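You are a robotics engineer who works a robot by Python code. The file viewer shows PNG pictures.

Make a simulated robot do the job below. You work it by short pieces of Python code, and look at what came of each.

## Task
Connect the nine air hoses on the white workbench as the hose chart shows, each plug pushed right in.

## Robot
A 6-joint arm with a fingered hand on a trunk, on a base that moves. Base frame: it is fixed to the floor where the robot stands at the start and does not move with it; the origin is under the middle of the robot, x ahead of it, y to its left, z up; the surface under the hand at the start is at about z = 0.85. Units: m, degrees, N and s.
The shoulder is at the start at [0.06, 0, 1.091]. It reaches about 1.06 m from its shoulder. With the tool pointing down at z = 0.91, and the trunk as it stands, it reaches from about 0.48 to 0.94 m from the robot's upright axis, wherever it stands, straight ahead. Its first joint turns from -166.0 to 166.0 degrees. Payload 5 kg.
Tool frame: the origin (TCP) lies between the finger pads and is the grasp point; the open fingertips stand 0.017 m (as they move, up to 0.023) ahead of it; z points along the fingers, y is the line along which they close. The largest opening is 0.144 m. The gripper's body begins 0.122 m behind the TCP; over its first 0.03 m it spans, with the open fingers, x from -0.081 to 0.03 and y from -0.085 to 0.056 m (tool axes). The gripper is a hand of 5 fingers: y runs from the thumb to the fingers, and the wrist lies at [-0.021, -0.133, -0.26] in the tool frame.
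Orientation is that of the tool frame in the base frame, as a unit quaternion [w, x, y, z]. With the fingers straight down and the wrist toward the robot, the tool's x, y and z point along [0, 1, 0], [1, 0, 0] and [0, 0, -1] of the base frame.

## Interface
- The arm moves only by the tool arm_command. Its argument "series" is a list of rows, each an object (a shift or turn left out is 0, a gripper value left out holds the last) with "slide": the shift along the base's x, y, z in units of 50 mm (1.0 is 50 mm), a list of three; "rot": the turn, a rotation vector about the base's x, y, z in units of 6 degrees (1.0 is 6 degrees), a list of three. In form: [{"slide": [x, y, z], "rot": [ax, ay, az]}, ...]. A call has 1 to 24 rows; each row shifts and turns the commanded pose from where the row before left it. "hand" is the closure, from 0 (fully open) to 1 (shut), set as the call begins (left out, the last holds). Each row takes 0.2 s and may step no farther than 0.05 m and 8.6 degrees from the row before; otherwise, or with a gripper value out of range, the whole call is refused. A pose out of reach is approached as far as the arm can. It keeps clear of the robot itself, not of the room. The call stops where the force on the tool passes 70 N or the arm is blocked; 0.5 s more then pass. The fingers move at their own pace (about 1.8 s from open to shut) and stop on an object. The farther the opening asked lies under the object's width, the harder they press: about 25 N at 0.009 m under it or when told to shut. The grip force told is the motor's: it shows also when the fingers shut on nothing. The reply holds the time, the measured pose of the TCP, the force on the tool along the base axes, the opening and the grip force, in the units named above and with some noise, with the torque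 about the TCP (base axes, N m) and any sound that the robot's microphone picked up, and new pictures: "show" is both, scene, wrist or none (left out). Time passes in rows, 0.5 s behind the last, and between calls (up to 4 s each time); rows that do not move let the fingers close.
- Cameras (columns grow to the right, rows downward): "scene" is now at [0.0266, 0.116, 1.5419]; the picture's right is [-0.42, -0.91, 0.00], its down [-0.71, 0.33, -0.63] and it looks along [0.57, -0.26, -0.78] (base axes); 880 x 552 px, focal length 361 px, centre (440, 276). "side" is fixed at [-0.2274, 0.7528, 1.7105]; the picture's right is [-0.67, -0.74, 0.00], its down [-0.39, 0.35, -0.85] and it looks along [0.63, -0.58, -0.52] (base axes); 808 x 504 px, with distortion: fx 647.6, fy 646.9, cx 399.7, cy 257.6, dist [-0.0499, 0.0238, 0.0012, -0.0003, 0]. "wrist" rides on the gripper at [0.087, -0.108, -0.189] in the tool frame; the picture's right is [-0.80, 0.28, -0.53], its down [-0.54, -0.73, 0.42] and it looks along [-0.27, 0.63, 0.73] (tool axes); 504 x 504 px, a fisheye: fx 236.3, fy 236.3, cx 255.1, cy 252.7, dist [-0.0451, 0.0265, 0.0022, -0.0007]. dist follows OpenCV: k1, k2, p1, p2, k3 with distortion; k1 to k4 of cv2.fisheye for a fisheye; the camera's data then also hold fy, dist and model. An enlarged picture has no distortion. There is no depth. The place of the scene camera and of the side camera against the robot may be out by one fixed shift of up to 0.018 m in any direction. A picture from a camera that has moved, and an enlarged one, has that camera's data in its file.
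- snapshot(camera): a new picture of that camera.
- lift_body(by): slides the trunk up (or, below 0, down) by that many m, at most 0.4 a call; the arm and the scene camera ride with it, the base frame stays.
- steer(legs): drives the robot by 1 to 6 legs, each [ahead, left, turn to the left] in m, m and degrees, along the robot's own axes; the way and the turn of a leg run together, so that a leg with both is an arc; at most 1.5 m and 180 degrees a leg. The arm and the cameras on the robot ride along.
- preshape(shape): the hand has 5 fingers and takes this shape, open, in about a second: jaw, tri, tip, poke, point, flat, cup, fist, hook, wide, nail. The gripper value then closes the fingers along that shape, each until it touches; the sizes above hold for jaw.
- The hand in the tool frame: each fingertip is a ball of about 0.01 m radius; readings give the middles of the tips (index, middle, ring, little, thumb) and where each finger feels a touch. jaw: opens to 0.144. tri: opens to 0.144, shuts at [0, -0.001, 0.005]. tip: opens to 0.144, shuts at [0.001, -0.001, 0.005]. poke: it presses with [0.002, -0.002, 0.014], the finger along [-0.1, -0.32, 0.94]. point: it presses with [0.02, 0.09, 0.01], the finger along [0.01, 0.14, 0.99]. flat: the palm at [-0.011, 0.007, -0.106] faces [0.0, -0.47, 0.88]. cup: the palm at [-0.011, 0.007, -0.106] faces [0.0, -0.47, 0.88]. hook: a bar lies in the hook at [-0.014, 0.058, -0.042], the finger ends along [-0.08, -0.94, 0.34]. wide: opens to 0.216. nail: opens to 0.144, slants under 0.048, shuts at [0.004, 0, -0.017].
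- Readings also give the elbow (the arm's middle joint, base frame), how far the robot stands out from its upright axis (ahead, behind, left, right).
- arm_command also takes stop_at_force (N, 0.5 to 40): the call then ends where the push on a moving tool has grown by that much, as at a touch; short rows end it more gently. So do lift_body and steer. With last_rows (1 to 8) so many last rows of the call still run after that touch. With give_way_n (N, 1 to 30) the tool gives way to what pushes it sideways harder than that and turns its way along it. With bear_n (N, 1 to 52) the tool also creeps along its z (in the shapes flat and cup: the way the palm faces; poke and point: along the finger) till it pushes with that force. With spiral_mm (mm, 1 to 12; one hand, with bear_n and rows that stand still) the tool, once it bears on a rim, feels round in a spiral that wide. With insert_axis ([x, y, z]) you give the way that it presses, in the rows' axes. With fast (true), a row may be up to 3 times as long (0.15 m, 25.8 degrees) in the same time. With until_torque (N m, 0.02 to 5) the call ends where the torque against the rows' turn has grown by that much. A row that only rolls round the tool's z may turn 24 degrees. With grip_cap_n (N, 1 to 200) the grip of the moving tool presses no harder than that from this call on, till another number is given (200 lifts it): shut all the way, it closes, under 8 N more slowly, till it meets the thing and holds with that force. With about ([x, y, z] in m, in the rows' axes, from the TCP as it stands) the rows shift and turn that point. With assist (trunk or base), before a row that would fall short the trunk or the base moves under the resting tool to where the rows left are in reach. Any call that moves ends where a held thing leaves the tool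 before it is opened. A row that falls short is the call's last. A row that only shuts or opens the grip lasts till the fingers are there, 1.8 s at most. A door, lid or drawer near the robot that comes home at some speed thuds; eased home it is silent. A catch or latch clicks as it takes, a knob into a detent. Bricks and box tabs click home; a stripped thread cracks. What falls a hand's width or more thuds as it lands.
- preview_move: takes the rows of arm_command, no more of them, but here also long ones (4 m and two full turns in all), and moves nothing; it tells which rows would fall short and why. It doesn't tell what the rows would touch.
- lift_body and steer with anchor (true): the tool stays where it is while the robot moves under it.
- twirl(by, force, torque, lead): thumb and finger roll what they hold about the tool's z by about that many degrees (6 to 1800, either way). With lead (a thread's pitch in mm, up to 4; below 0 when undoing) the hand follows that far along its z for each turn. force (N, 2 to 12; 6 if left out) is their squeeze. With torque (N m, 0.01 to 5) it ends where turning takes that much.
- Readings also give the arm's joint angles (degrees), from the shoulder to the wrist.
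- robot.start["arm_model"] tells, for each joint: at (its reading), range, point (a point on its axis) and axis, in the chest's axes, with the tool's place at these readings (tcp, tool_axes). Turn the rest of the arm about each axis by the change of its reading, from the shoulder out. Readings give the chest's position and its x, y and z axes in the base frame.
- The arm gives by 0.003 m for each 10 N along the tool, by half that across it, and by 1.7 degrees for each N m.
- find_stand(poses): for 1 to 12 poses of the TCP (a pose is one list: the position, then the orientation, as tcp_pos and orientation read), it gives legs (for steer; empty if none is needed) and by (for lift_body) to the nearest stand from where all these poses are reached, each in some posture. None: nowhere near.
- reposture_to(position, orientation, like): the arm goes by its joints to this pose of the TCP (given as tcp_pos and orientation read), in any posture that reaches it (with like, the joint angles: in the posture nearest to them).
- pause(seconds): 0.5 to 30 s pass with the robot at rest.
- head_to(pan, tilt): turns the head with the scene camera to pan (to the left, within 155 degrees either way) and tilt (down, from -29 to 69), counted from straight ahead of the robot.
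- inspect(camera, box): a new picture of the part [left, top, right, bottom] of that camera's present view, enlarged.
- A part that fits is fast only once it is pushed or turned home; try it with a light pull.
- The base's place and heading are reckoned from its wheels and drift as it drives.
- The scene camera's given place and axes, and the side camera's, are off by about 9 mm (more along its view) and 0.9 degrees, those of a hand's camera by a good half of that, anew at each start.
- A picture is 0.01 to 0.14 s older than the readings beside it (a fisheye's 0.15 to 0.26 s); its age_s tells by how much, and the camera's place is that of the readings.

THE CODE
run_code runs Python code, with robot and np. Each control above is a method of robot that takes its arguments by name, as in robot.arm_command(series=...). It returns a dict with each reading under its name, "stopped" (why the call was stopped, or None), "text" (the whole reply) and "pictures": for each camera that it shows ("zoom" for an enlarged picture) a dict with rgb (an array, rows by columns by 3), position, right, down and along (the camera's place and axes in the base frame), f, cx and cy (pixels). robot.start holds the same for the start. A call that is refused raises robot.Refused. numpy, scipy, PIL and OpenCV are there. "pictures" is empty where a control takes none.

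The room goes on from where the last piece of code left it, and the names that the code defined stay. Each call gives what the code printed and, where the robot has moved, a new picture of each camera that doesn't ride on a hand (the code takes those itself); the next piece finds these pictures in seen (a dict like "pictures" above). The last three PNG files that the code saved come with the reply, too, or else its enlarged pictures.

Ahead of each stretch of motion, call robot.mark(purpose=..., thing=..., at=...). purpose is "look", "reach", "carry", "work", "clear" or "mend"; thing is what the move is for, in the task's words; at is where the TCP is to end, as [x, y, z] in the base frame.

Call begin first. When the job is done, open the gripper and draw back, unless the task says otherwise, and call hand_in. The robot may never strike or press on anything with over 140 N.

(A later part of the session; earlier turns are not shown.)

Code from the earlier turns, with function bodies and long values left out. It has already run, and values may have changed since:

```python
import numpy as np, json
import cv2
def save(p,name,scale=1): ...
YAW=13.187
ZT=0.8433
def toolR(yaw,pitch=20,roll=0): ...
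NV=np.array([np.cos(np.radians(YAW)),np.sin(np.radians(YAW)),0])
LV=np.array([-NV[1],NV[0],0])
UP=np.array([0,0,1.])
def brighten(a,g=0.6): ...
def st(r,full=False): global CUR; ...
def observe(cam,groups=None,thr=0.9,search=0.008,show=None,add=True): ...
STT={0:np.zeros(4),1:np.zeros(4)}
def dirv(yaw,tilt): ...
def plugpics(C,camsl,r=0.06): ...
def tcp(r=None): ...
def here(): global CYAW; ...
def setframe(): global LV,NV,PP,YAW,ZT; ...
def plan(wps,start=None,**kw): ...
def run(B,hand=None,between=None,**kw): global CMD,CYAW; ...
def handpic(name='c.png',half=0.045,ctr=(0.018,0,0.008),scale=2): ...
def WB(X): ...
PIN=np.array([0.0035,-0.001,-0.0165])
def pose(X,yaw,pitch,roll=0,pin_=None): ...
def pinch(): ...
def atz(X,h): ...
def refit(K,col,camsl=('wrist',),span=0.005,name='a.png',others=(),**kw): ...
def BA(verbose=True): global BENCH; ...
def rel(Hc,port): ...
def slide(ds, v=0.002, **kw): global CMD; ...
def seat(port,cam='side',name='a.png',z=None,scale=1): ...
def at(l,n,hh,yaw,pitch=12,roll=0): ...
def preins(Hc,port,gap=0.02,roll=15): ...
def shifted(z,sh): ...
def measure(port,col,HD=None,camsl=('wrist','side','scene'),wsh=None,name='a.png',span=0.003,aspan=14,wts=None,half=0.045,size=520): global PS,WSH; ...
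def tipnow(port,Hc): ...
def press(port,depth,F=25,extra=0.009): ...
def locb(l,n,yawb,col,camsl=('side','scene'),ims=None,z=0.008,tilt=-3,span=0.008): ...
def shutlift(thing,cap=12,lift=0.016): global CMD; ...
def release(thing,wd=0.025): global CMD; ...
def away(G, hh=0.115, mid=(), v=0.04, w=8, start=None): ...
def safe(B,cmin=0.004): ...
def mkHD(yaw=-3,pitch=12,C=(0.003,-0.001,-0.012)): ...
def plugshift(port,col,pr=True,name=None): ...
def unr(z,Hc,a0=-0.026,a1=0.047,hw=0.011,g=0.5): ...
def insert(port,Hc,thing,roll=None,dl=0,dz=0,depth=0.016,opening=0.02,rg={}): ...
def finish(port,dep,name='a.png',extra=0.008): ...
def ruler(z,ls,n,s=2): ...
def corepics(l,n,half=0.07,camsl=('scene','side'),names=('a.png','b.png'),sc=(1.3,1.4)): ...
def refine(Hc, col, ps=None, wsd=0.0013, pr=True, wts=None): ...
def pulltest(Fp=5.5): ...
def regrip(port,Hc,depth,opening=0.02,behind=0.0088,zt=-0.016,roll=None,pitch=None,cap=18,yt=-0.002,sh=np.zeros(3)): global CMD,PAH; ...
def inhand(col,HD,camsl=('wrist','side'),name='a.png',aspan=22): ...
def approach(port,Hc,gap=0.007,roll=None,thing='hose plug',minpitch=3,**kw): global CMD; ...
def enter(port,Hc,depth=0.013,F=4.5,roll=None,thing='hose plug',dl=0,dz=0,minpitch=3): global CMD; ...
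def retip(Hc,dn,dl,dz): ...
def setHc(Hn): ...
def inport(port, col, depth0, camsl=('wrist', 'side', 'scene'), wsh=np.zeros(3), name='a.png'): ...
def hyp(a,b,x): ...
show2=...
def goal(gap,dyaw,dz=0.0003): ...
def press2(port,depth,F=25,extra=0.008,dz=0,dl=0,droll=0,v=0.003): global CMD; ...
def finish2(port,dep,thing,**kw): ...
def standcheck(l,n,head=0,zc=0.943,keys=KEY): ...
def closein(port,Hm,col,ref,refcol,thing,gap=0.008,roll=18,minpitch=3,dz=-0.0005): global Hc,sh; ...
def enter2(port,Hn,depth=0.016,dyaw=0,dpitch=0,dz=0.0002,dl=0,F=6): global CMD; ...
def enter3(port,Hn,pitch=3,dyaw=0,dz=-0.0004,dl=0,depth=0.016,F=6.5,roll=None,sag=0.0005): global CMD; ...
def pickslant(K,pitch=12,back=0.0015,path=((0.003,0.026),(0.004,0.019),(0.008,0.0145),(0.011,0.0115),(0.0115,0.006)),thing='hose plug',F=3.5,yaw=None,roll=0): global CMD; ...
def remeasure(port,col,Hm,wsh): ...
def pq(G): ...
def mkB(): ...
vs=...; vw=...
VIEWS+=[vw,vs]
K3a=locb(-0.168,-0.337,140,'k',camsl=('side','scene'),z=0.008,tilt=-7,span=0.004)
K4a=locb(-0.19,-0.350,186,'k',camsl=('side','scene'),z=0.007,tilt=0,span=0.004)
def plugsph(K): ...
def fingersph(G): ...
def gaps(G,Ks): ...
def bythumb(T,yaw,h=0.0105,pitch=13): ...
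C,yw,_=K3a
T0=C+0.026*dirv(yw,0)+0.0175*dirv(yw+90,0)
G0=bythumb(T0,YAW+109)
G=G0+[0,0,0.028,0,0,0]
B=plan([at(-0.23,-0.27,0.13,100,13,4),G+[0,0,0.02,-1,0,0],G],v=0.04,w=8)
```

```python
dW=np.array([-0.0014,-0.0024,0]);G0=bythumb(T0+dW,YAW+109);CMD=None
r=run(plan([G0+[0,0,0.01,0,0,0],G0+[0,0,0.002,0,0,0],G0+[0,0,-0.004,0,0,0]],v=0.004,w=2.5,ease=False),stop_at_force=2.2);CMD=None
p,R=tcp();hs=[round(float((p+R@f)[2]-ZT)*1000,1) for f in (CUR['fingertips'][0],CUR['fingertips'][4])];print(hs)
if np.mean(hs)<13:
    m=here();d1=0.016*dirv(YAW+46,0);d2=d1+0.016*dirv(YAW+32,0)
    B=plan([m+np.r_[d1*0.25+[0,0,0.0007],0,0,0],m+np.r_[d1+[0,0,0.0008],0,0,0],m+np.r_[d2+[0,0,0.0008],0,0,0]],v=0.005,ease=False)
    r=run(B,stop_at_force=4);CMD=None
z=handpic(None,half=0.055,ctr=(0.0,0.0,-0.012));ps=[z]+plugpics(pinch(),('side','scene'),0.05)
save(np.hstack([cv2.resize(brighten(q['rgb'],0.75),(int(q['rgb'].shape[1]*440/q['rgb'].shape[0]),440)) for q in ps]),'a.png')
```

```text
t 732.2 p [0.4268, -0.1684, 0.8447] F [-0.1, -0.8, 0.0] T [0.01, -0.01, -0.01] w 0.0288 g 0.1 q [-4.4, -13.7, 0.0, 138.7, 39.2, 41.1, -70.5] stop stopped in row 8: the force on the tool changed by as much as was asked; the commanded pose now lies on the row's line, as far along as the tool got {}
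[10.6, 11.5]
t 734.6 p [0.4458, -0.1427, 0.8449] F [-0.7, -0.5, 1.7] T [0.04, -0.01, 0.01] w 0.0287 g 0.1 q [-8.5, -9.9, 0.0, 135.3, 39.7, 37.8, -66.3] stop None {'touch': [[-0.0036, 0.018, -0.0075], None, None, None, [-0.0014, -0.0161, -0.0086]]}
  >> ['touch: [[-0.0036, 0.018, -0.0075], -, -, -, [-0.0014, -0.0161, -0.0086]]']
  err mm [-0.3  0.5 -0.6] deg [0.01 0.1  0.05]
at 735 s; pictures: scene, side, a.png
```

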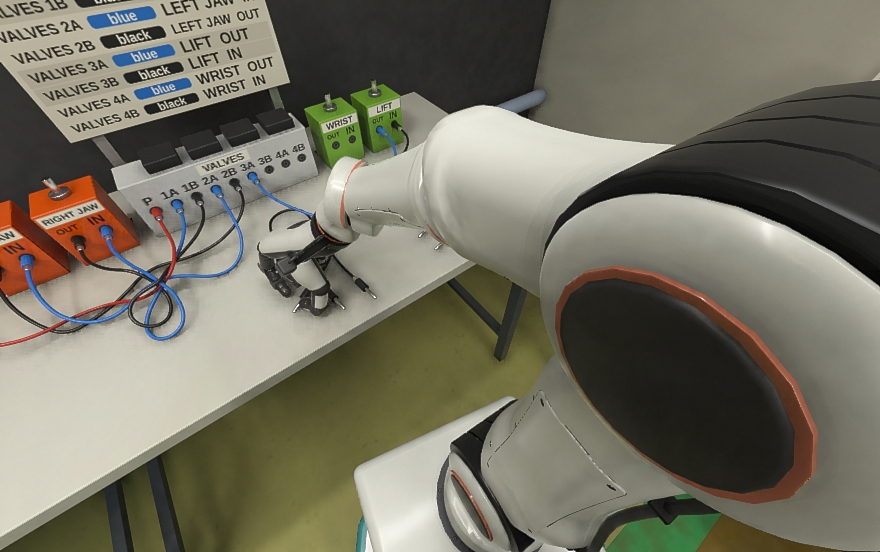

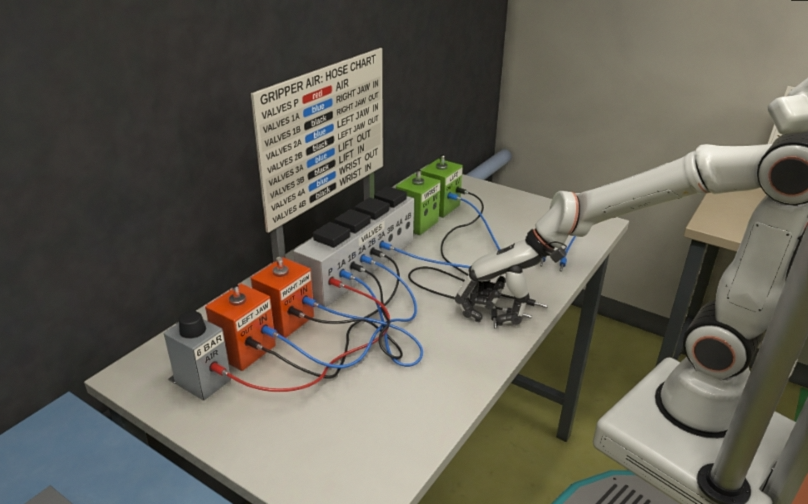

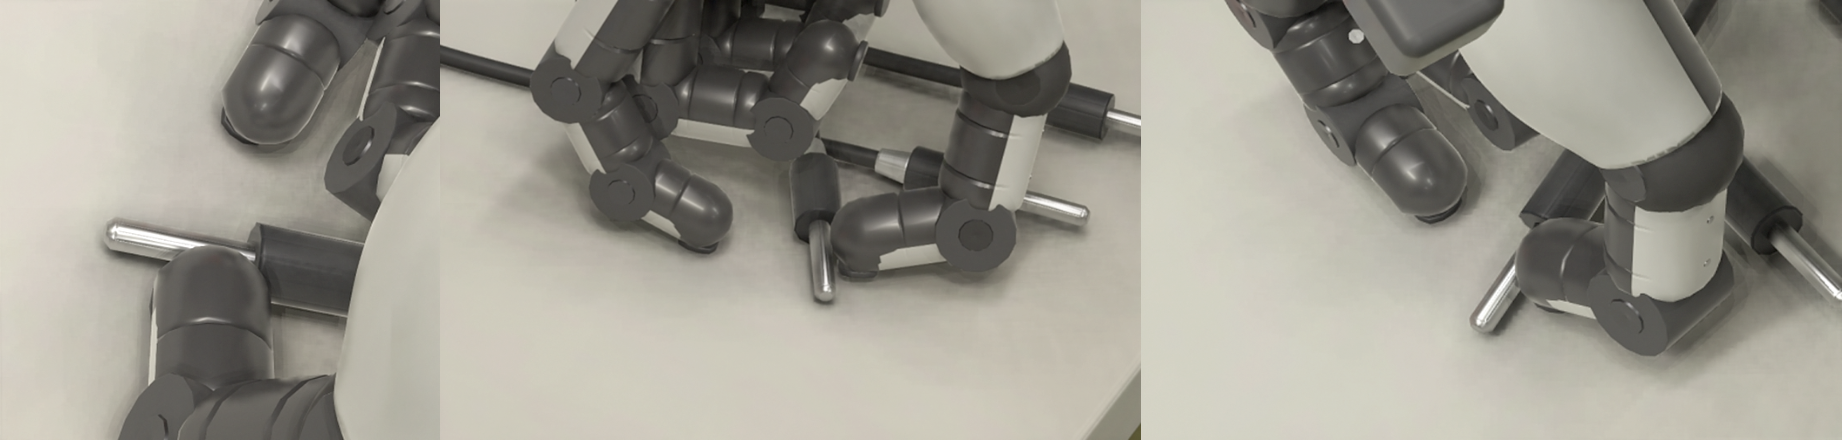

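```python
ims=[]
Kn=locb(-0.158,-0.326,121,'k',camsl=('wrist','side'),ims=ims,z=0.008,tilt=-6,span=0.008)
K4a2=locb(-0.19,-0.350,186,'k',camsl=('side',),ims=ims,z=0.0065,tilt=0,span=0.004)
save(np.hstack(ims),'b.png',1.6)
print('pinch',WB(pinch()),gaps(here(),[Kn,K4a2]))
K4w=(K4a2[0]+dW,K4a2[1],K4a2[2])
for hy in(107,110,113,116,120):
  for fw,side in((0.001,-0.003),(0.003,-0.004)):
    X=Kn[0]+fw*dirv(Kn[1],0)+side*dirv(Kn[1]+90,0);G=pose(atz(X,0.0105),YAW+hy,13,0);print(hy,fw,side,gaps(G,[Kn,K4a2,K4w]))
```

```text
loc [ 0.4463 -0.1599  0.8574] yaw 134.2 tilt -5.4 score 0.29 bench [-0.1542 -0.3224  0.0063]
loc [ 0.4284 -0.2005  0.8576] yaw 205.5 tilt -2.7 score 0.45 bench [-0.1895 -0.3493  0.0065]
pinch [-0.1381 -0.3198  0.0107] {'th0': np.float64(-2.6), 'th1': np.float64(12.6), 'ix0': np.float64(18.2), 'ix1': np.float64(49.6)}
107 0.001 -0.003 {'th0': np.float64(2.1), 'th1': np.float64(2.9), 'th2': np.float64(3.7), 'ix0': np.float64(10.3), 'ix1': np.float64(37.4), 'ix2': np.float64(40.1)}
107 0.003 -0.004 {'th0': np.float64(1.2), 'th1': np.float64(4.7), 'th2': np.float64(5.6), 'ix0': np.float64(11.3), 'ix1': np.float64(39.0), 'ix2': np.float64(41.8)}
110 0.001 -0.003 {'th0': np.float64(2.3), 'th1': np.float64(0.3), 'th2': np.float64(1.0), 'ix0': np.float64(10.6), 'ix1': np.float64(38.1), 'ix2': np.float64(40.9)}
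110 0.003 -0.004 {'th0': np.float64(1.4), 'th1': np.float64(2.1), 'th2': np.float64(3.0), 'ix0': np.float64(11.7), 'ix1': np.float64(39.8), 'ix2': np.float64(42.6)}
113 0.001 -0.003 {'th0': np.float64(2.4), 'th1': np.float64(-2.2), 'th2': np.float64(-1.5), 'ix0': np.float64(10.8), 'ix1': np.float64(38.8), 'ix2': np.float64(41.6)}
113 0.003 -0.004 {'th0': np.float64(1.5), 'th1': np.float64(-0.4), 'th2': np.float64(0.4), 'ix0': np.float64(11.8), 'ix1': np.float64(40.5), 'ix2': np.float64(43.3)}
116 0.001 -0.003 {'th0': np.float64(2.5), 'th1': np.float64(-4.6), 'th2': np.float64(-4.0), 'ix0': np.float64(11.0), 'ix1': np.float64(39.5), 'ix2': np.float64(42.2)}
116 0.003 -0.004 {'th0': np.float64(1.6), 'th1': np.float64(-2.9), 'th2': np.float64(-2.1), 'ix0': np.float64(12.0), 'ix1': np.float64(41.2), 'ix2': np.float64(44.0)}
120 0.001 -0.003 {'th0': np.float64(2.5), 'th1': np.float64(-7.7), 'th2': np.float64(-7.0), 'ix0': np.float64(11.1), 'ix1': np.float64(40.3), 'ix2': np.float64(43.0)}
120 0.003 -0.004 {'th0': np.float64(1.7), 'th1': np.float64(-6.1), 'th2': np.float64(-5.3), 'ix0': np.float64(12.2), 'ix1': np.float64(42.1), 'ix2': np.float64(44.8)}
at 735 s; pictures: b.png
```

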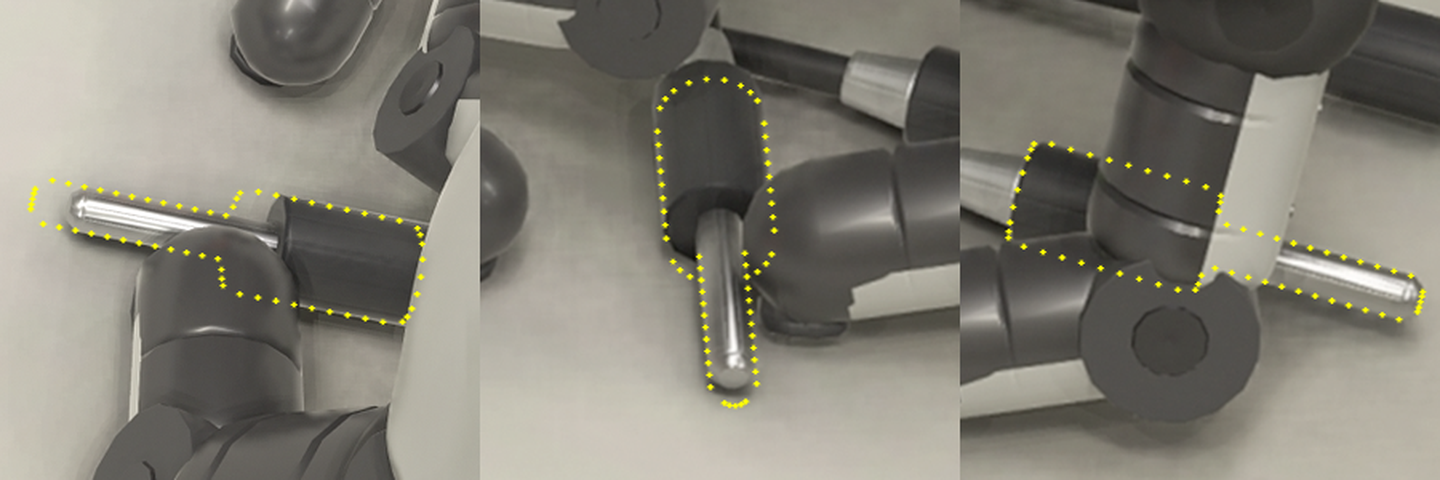

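```python
Kn2=refit((Kn[0]-0.007*dirv(Kn[1],0)+[0,0,0.001],Kn[1],-6),'k',camsl=('wrist',),span=0.002,name='b.png')
C,yw,_=Kn2;ax=dirv(yw,0);lf=dirv(yw+90,0);m=here()
print('pinch now along,left',(pinch()-C)@ax,(pinch()-C)@lf,m)
hy=YAW+107
W=[pose(atz(C+a*ax+s*lf,h),y,13,0) for a,s,h,y in[(0.016,-0.0075,0.014,hy+1.5),(0.008,-0.005,0.016,hy+0.5),(0.002,-0.0045,0.0145,hy),(0.0005,-0.0048,0.0115,hy),(0.0005,-0.0048,0.006,hy)]]
print([gaps(w,[Kn2,K4w]) for w in W[:4]])
if abs((Kn2[0]-Kn[0])@ax+0.007)<0.003:
    CMD=None;r=run(plan(W,v=0.004,w=2.5,ease=False),stop_at_force=3.5);CMD=None
    p,R=tcp();print([round(float((p+R@f)[2]-ZT)*1000,1) for f in (CUR['fingertips'][0],CUR['fingertips'][4])])
    z=handpic(None,half=0.045,ctr=(0.008,0.0,-0.012));ps=[z]+plugpics(pinch(),('side','scene'),0.045)
    save(np.hstack([cv2.resize(brighten(q['rgb'],0.75),(int(q['rgb'].shape[1]*440/q['rgb'].shape[0]),440)) for q in ps]),'a.png')
```

```text
refit [ 0.4497 -0.1639  0.8584] 133.9 -6.5 score 0.31 moved mm [-1.4  1.1  0. ] bench [-0.1588 -0.32    0.0073]
pinch now along,left 0.017814173413713667 -0.010678251612996148 [  0.4458  -0.1427   0.8449 122.5481  13.276   -0.3231]
[{'th0': np.float64(2.5), 'th1': np.float64(13.2), 'ix0': np.float64(15.7), 'ix1': np.float64(48.7)}, {'th0': np.float64(2.7), 'th1': np.float64(7.4), 'ix0': np.float64(13.5), 'ix1': np.float64(43.1)}, {'th0': np.float64(2.0), 'th1': np.float64(1.9), 'ix0': np.float64(12.3), 'ix1': np.float64(40.4)}, {'th0': np.float64(0.4), 'th1': np.float64(-0.9), 'ix0': np.float64(12.1), 'ix1': np.float64(40.0)}]
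t 736.8 p [0.4529, -0.1578, 0.8438] F [-0.8, 1.0, 1.3] T [-0.04, 0.03, -0.01] w 0.0281 g 0.1 q [-6.2, -9.5, 0.0, 134.8, 38.5, 38.4, -65.9] stop stopped in row 8: the force on the tool changed by as much as was asked; the commanded pose now lies on the row's line, as far along as the tool got {'touch': [[-0.003, 0.0163, -0.0072], None, None, None, None]}
  >> ['touch: [[-0.003, 0.0163, -0.0072], -, -, -, -]']
[9.8, 11.1]
at 737 s; pictures: scene, side, b.png, a.png
```

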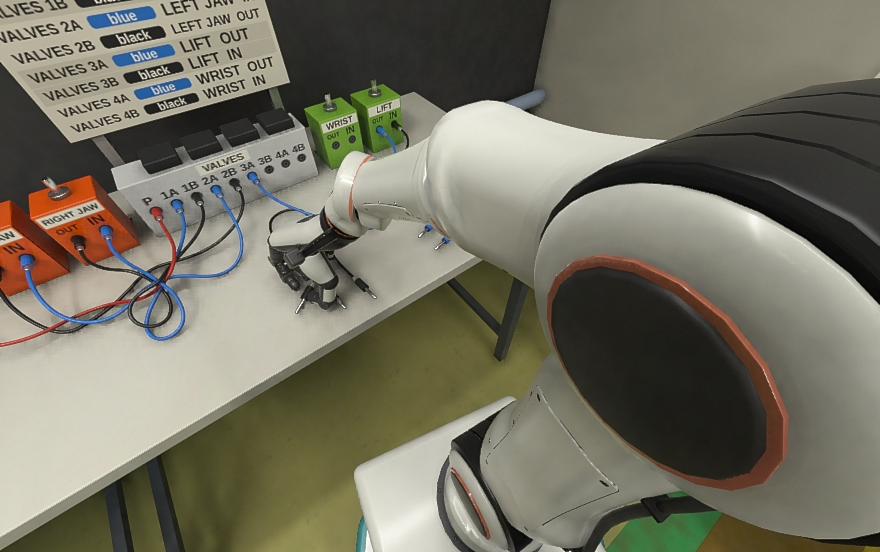

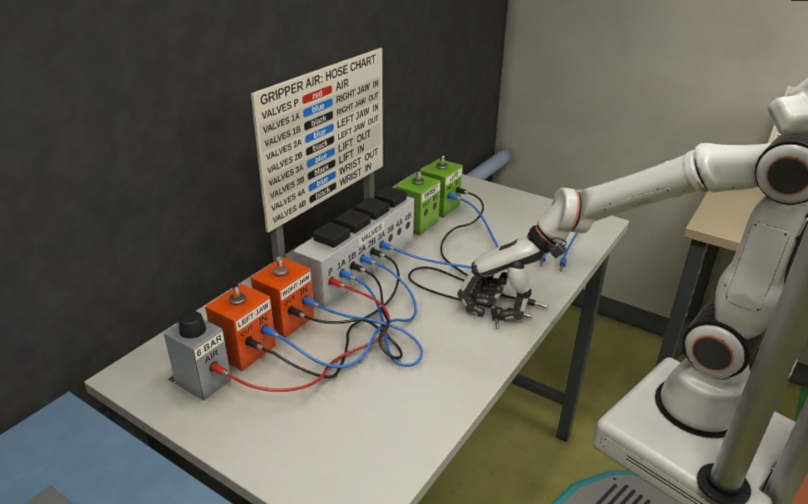

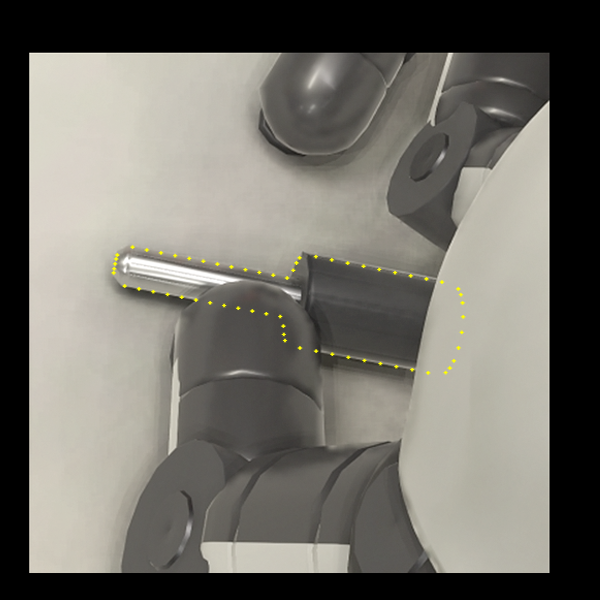

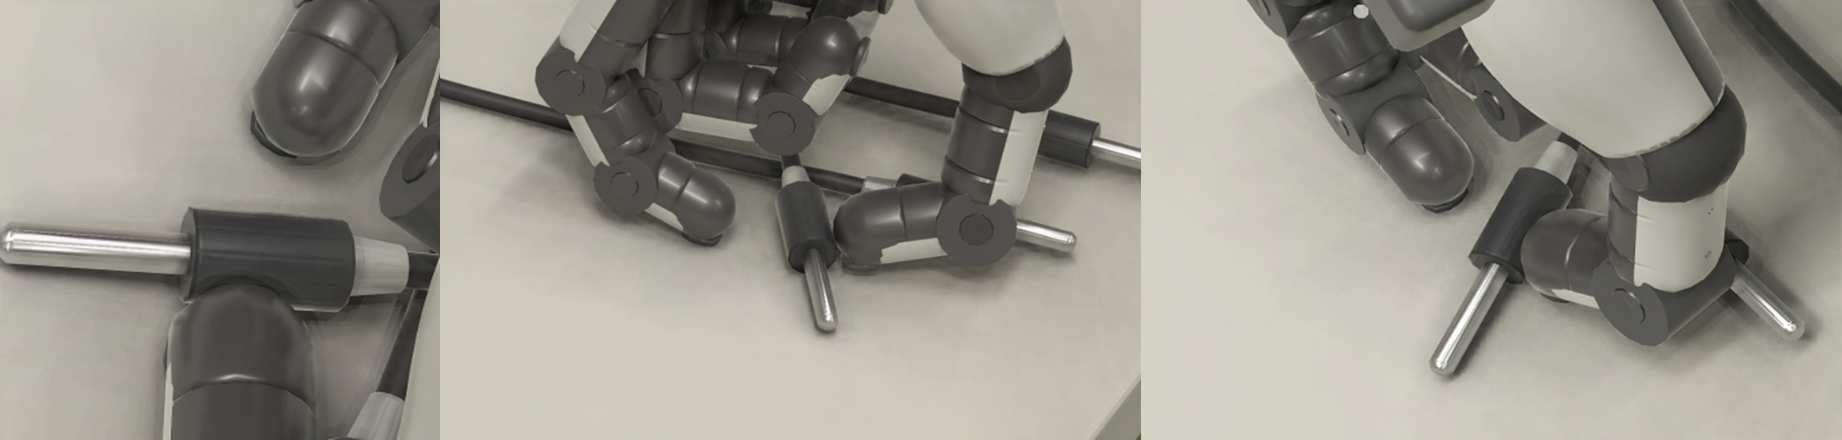

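```python
shutlift('black hose plug to 3B',cap=14,lift=0.018)
Hc=inhand('k',mkHD(-8,16,C=(0.005,-0.001,-0.012)),camsl=('wrist','side','scene'))
```

```text
t 739.5 p [0.4528, -0.1581, 0.8433] F [-0.9, -1.2, 2.7] T [0.0, 0.0, 0.02] w 0.0099 g 4.6 q [-6.2, -9.5, 0.0, 134.8, 38.6, 38.3, -66.0] stop None {'touch': [[0.0015, 0.0059, -0.0152], None, None, None, [0.0026, -0.0096, -0.0125]]}
  tips [0.0047, 0.0122, -0.016] [0.0028, -0.0189, -0.0177] ['touch: [[0.0015, 0.0059, -0.0152], -, -, -, [0.0026, -0.0096, -0.0125]]']
t 740.7 p [0.4537, -0.159, 0.8604] F [0.1, 1.1, -0.7] T [-0.01, 0.02, 0.0] w 0.0075 g 14.0 q [-6.2, -11.1, 0.0, 133.6, 34.9, 40.7, -63.0] stop None {'touch': [[0.0032, 0.0059, -0.0152], None, None, None, [0.004, -0.0093, -0.0151]]}
  >> ['touch: [[0.0032, 0.0059, -0.0152], -, -, -, [0.004, -0.0093, -0.0151]]']
  err mm [ 0.9 -0.9 -0.9] deg [0.01 0.1  0.06]
fit3 C [ 0.004  -0.0022 -0.0139] yaw -10.7 pitch 18.8 scores [0.7, 0.34, 0.61] alt [(0.015, [1.8, 1.0, -3.4]), (0.037, [2.3, 1.1, -4.1])]
at 741 s; pictures: scene, side, a.png
```

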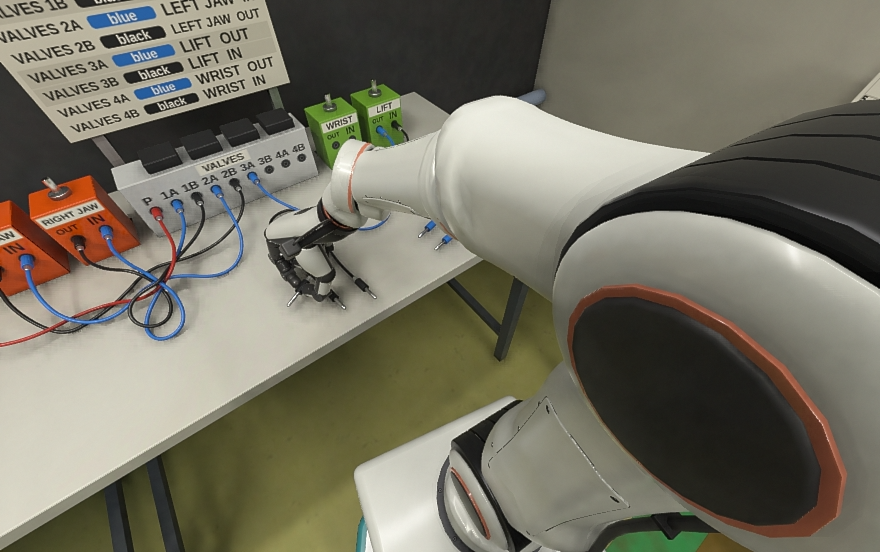

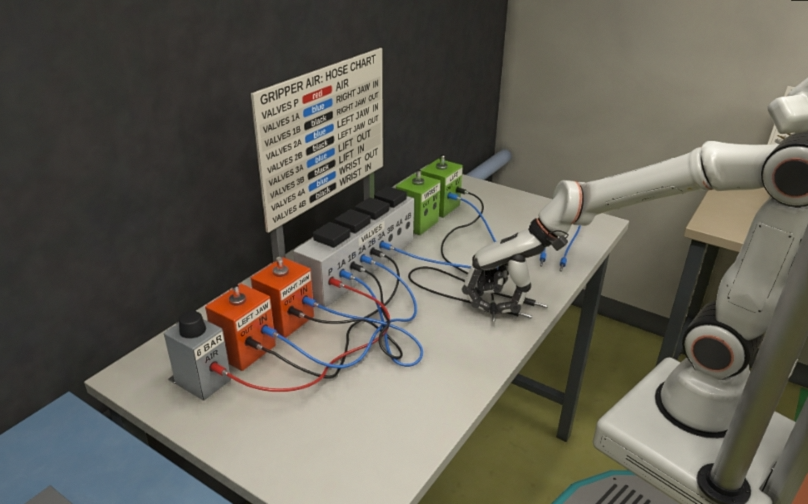

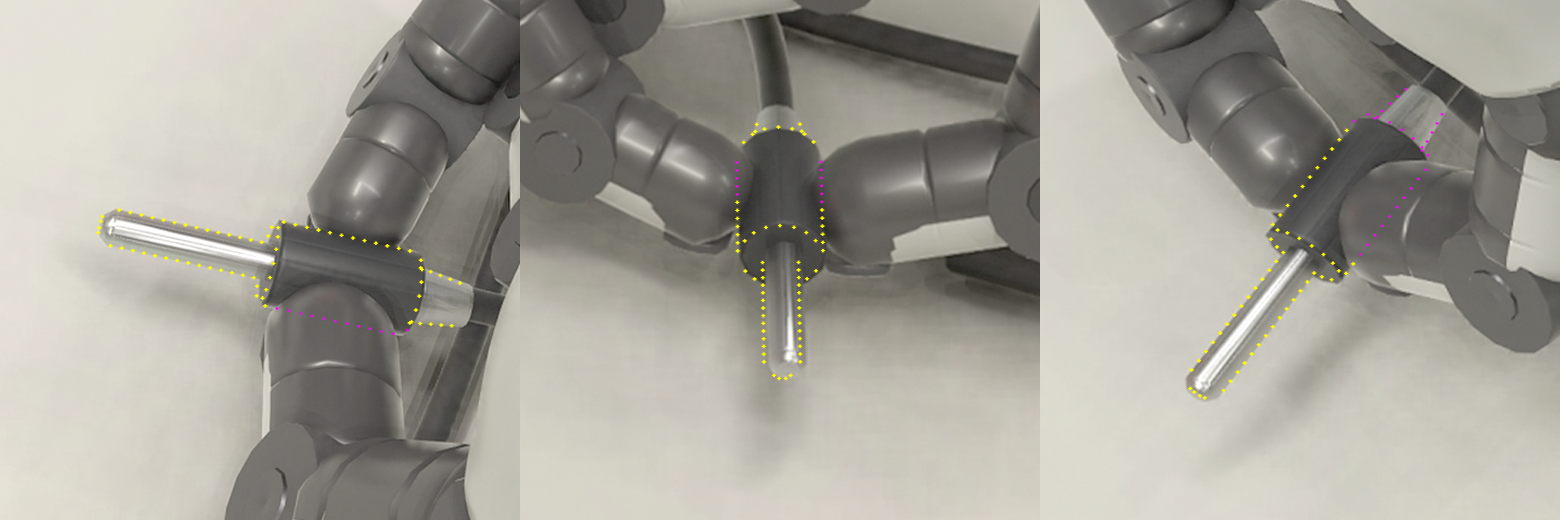

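```python
HD=mkHD(-9,15,C=(0.004,-0.002,-0.0135))
Gp=preins(HD,'3B',gap=0.018,roll=20)+[0,0,0.001,0,0,0]
B=plan([at(-0.163,-0.29,0.06,108,15,4),at(-0.18,-0.225,0.09,76,16,10),at(-0.205,-0.15,0.098,36,16,16),Gp+np.r_[-0.022*NV+0.012*UP+0.003*LV,5,0,0],Gp],v=0.025,w=7)
if safe(B):
    robot.mark(purpose='carry',thing='black hose plug to 3B',at=Gp[:3].tolist())
    r=run(B,grip_cap_n=16)
    sh,sc,_=plugshift('3A','b')
    Hc=measure('3B','k',HD,wsh=sh,name='b.png')
    Hm=refine(Hc,'k');Hm['e']=rel(Hm,'3B');show2(Hm)
```

```text
rows 19 end q [-18.  32.   0.  70. -46.  88.  89.] err 0.0000 margins [145.  73.  13. 118.  76.  83.] j6min 40 maxstep 14.0 wrist n max -0.127
  clearance to boxes [('thIP', 44), ('thTip', 48), ('thenar', 48)] to bench [('thIP', 16), ('thTip', 17)]
PREVIEW: every row is in reach
t 745.5 p [0.7183, -0.164, 0.8974] F [-0.8, 0.0, -0.1] T [0.01, -0.02, 0.01] w 0.0078 g 16.5 q [-18.4, 31.7, 0.0, 70.2, -46.2, 88.3, 89.9] stop None {'touch': [[0.0028, 0.0064, -0.0166], None, None, None, [0.0033, -0.0089, -0.0155]]}
  >> ['touch: [[0.0028, 0.0064, -0.0166], -, -, -, [0.0033, -0.0089, -0.0155]]']
  err mm [1.2 3.4 1.2] deg [-0.12  0.23  0.01]
plugshift 3A n 0.9 s 1.1 score 0.73 n,l,z [ 0.9  1.1 -0. ]
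   side port off l 0.2 z -0.1 (0.99)
   scene port off l 0.2 z 0.2 (0.94)
fit3 C [ 0.0018  0.0005 -0.0124] yaw -11.6 pitch 16.2 scores [0.63, 0.19, 0.32] alt [(0.073, [-0.3, 0.8, 0.9]), (0.143, [-0.4, 1.3, 4.1]), (0.176, [0.5, -1.4, 0.4])]
  tip n,l,z [-18.3   3.5  -0.1] axis yaw 2.6 tilt -0.0
refine C [ 0.0022  0.0006 -0.0125] yaw -12.1 pitch 16.1 wrist shift n,l,z [ 0.3  0.6 -0.1] scores [0.5, 0.19, 0.35]
  tip n,l,z [-17.7   4.1   0.2] axis yaw 3.1 tilt 0.3
at 746 s; pictures: scene, side, b.png, a.png
```

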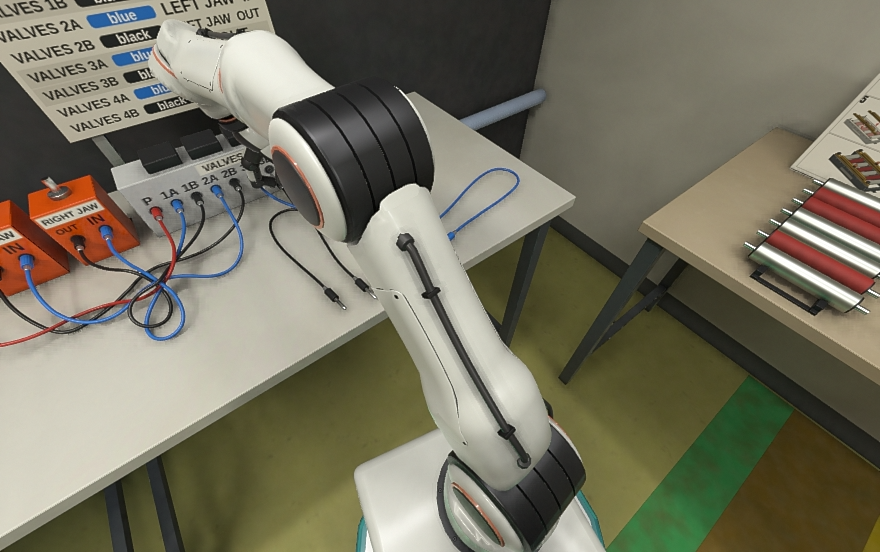

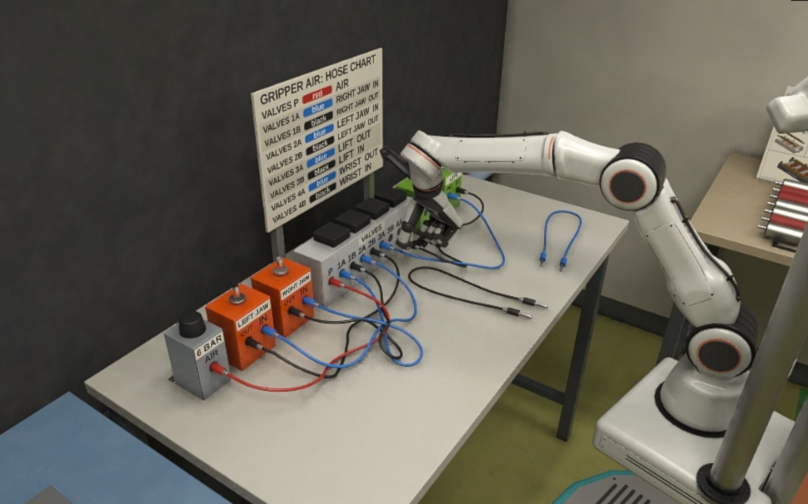

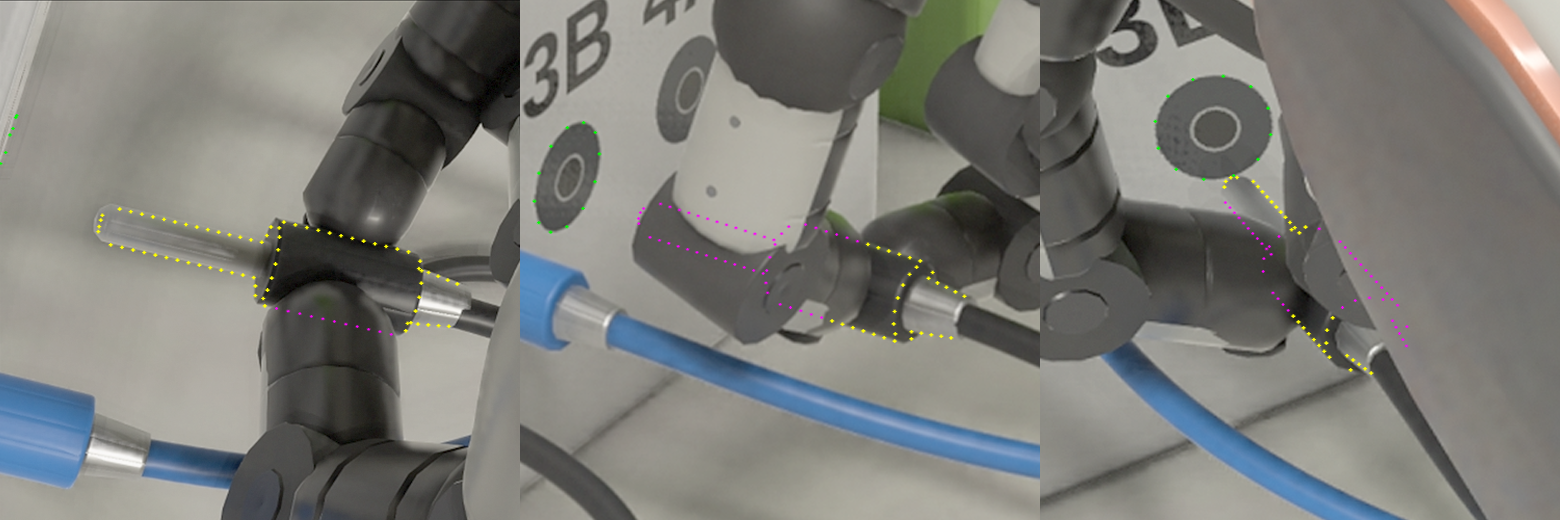

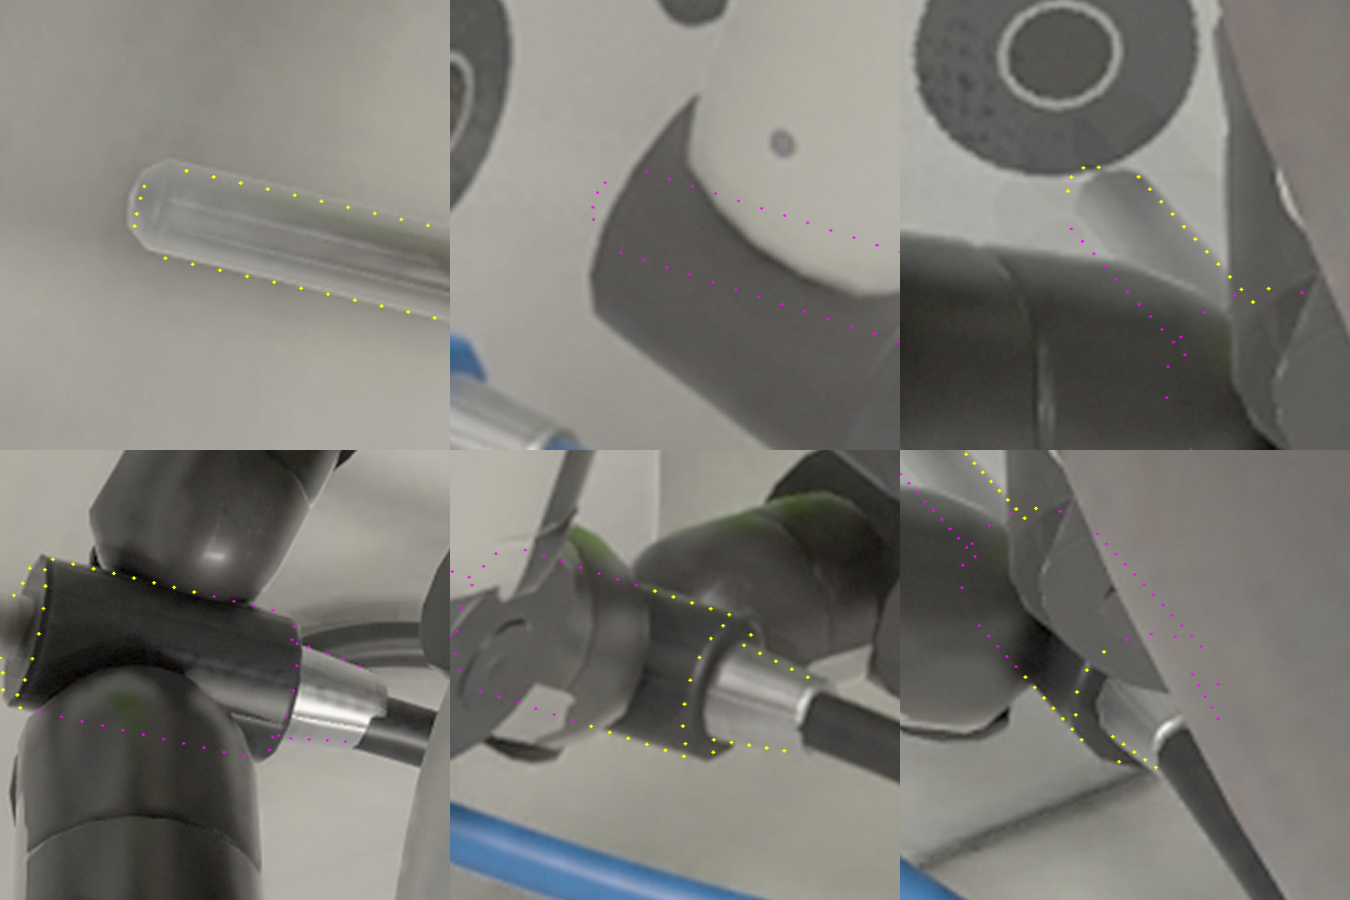

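```python
Hn=setHc(Hc);Hn['e']=rel(Hn,'3B')
robot.mark(purpose='work',thing='black hose plug into 3B',at=(here()[:3]+0.033*NV).tolist())
e=enter3('3B',Hn,pitch=here()[4],dyaw=-1.5,dz=0.0,sag=0.0004,depth=0.015)
```

```text
tip n,l,z [-18.3   3.5  -0.1] axis yaw 2.6 tilt -0.0
  clearance to boxes [('thIP', 8), ('thTip', 12), ('thMCP', 13)] to bench [('ixDIP', 44), ('ixTip', 46)]
t 748.0 p [0.7484, -0.1619, 0.8962] F [-4.5, -0.4, 0.4] T [0.05, -0.05, -0.03] w 0.0079 g 15.8 q [-18.0, 38.5, 0.0, 59.4, -48.3, 93.9, 87.1] stop None {'touch': [[0.0031, 0.0062, -0.0144], None, None, None, [0.0026, -0.0091, -0.0156]]}
  >> ['touch: [[0.0031, 0.0062, -0.0144], -, -, -, [0.0026, -0.0091, -0.0156]]']
  err mm [-2.8 -4.2 -1.7] deg [ 0.01 -0.39 -0.21]
  depth, centre l,z [11.4 -3.4 -1.3] F n,l,z [-4.5  0.7  0.4]
at 748 s; pictures: scene, side, a.png
```

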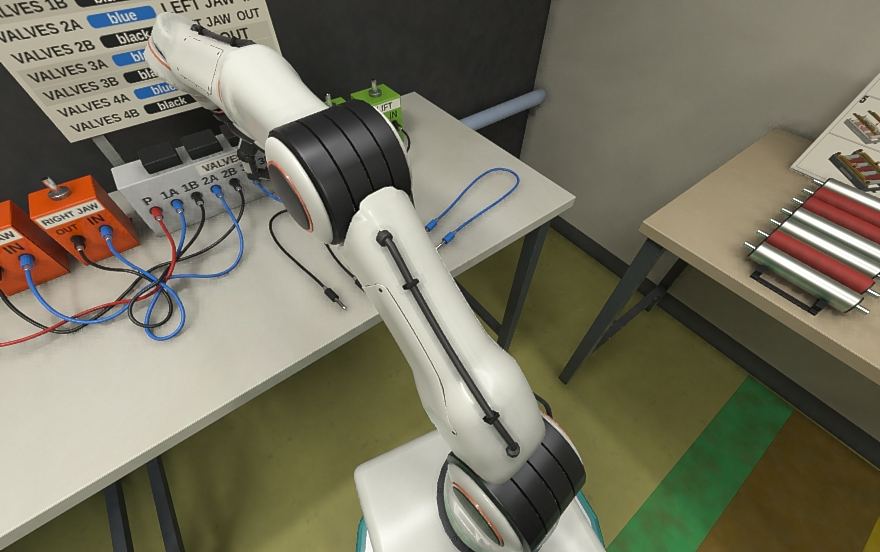

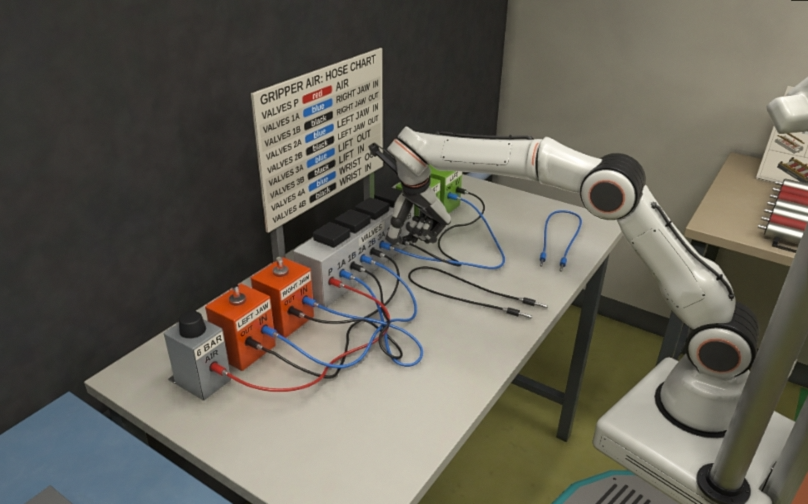

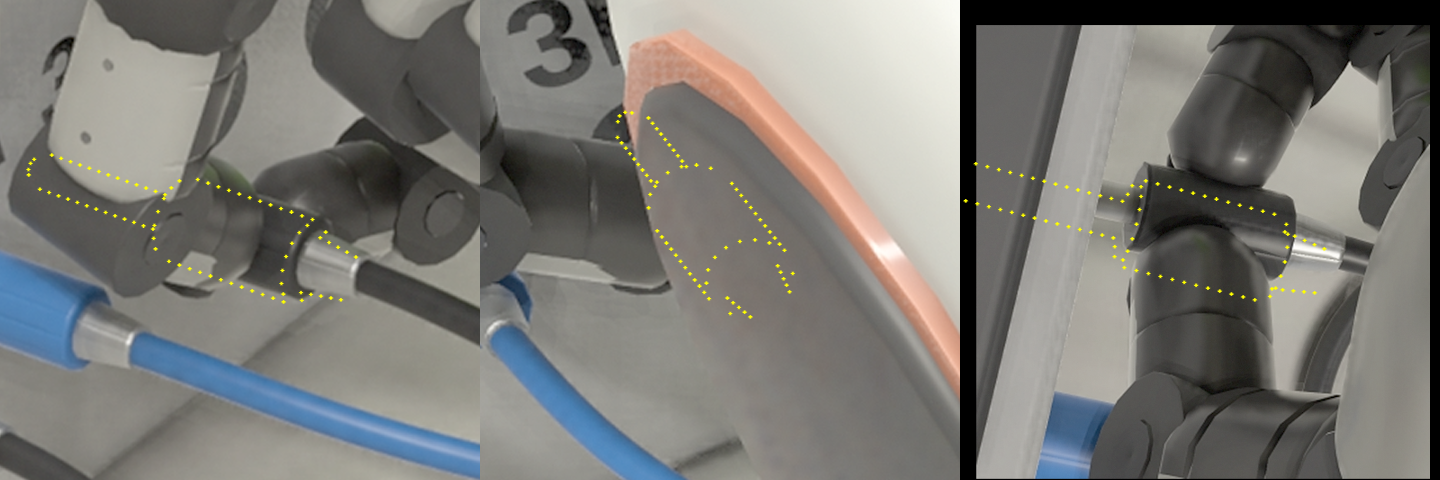

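```python
r=slide([(0.0,0.0026,0.0006),(0.0045,0,0)],v=0.002,stop_at_force=6)
sh2,sc,_=plugshift('3A','b')
d2,Cp,dp=inport('3B','k',0.0145,wsh=sh2 if sc>0.5 else sh,camsl=('wrist','side'),name='b.png')
```

```text
t 749.6 p [0.7546, -0.1577, 0.8963] F [-4.1, -3.6, -1.3] T [0.04, -0.05, -0.04] w 0.0079 g 15.6 q [-18.2, 39.6, 0.0, 57.5, -48.7, 95.0, 86.6] stop None {'touch': [[0.003, 0.0054, -0.015], None, None, None, [0.0033, -0.0091, -0.0162]]}
  >> ['touch: [[0.003, 0.0054, -0.015], -, -, -, [0.0033, -0.0091, -0.0162]]']
  err mm [ 2.4  0.6 -0.5] deg [-0.1   0.1   0.01]
  moved n,l,z [7.  2.6 0.1] F n,l,z [-4.8 -2.5 -1.3]
plugshift 3A n -5.0 s -5.0 score 0.00 n,l,z [-4.9 -5.   0.9]
inport depth 14.6 yaw -1.5 tilt -1.3 centre off l,z [0.8 0.7] [np.float64(0.25), np.float64(0.25), np.float64(0.25), np.float64(0.24)]
at 750 s; pictures: scene, side, b.png
```

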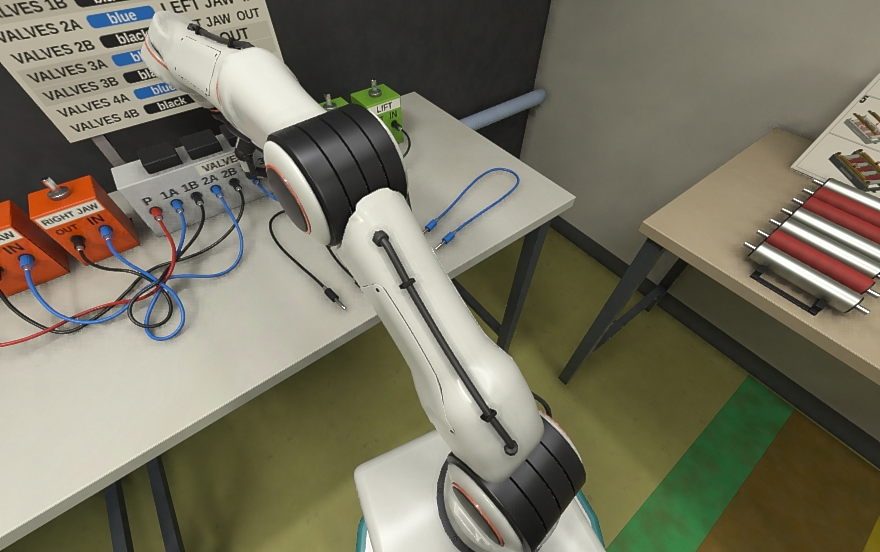

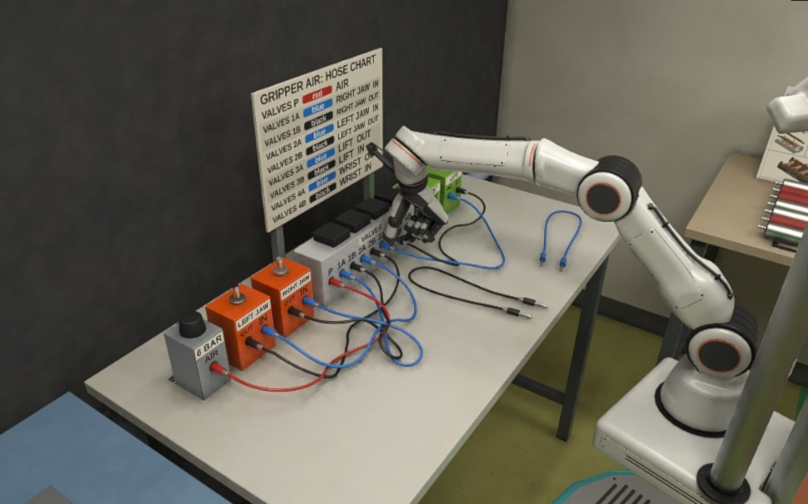

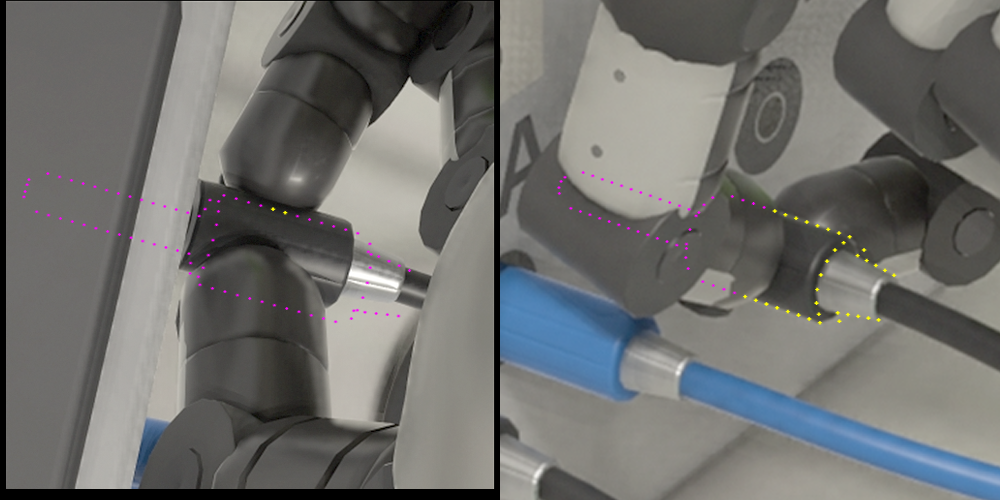

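```python
dep=0.0163
r=regrip('3B',Hn,dep,behind=0.0098,zt=-0.0160,cap=15,pitch=13,roll=20)
sh2,sc,_=plugshift('3A','b')
d3,Cp,dp=inport('3B','k',dep,wsh=sh2)
```

```text
t 752.9 p [0.7273, -0.1632, 0.8944] F [0.0, -0.7, 0.3] T [0.03, -0.04, 0.06] w 0.0201 g 0.0 q [-17.3, 31.3, 0.0, 71.1, -42.7, 82.3, 83.6] stop None {}
  err mm [-1.5  0.6  1.5] deg [-0.09 -0.06  0.53]
t 754.6 p [0.7275, -0.1633, 0.8939] F [-0.1, 0.1, 0.6] T [0.01, 0.05, -0.01] w 0.0025 g 15.0 q [-17.3, 31.4, 0.0, 70.9, -42.9, 82.6, 83.6] stop None {'touch': [[0.0058, 0.0024, -0.0166], None, None, None, [0.0054, -0.0045, -0.0166]]}
  tips [0.0051, 0.0095, -0.0159] [0.003, -0.0141, -0.0184] ['touch: [[0.0058, 0.0024, -0.0166], -, -, -, [0.0054, -0.0045, -0.0166]]']
  port axis in tool [ 0.0049 -0.001  -0.0151]
plugshift 3A n 0.3 s -1.7 score 0.72 n,l,z [ 0.3 -1.7 -0. ]
inport depth 16.3 yaw -2.3 tilt 0.0 centre off l,z [ 1.2 -0. ] [np.float64(0.69), np.float64(0.69), np.float64(0.69), np.float64(0.69)]
at 755 s; pictures: scene, side, a.png
```

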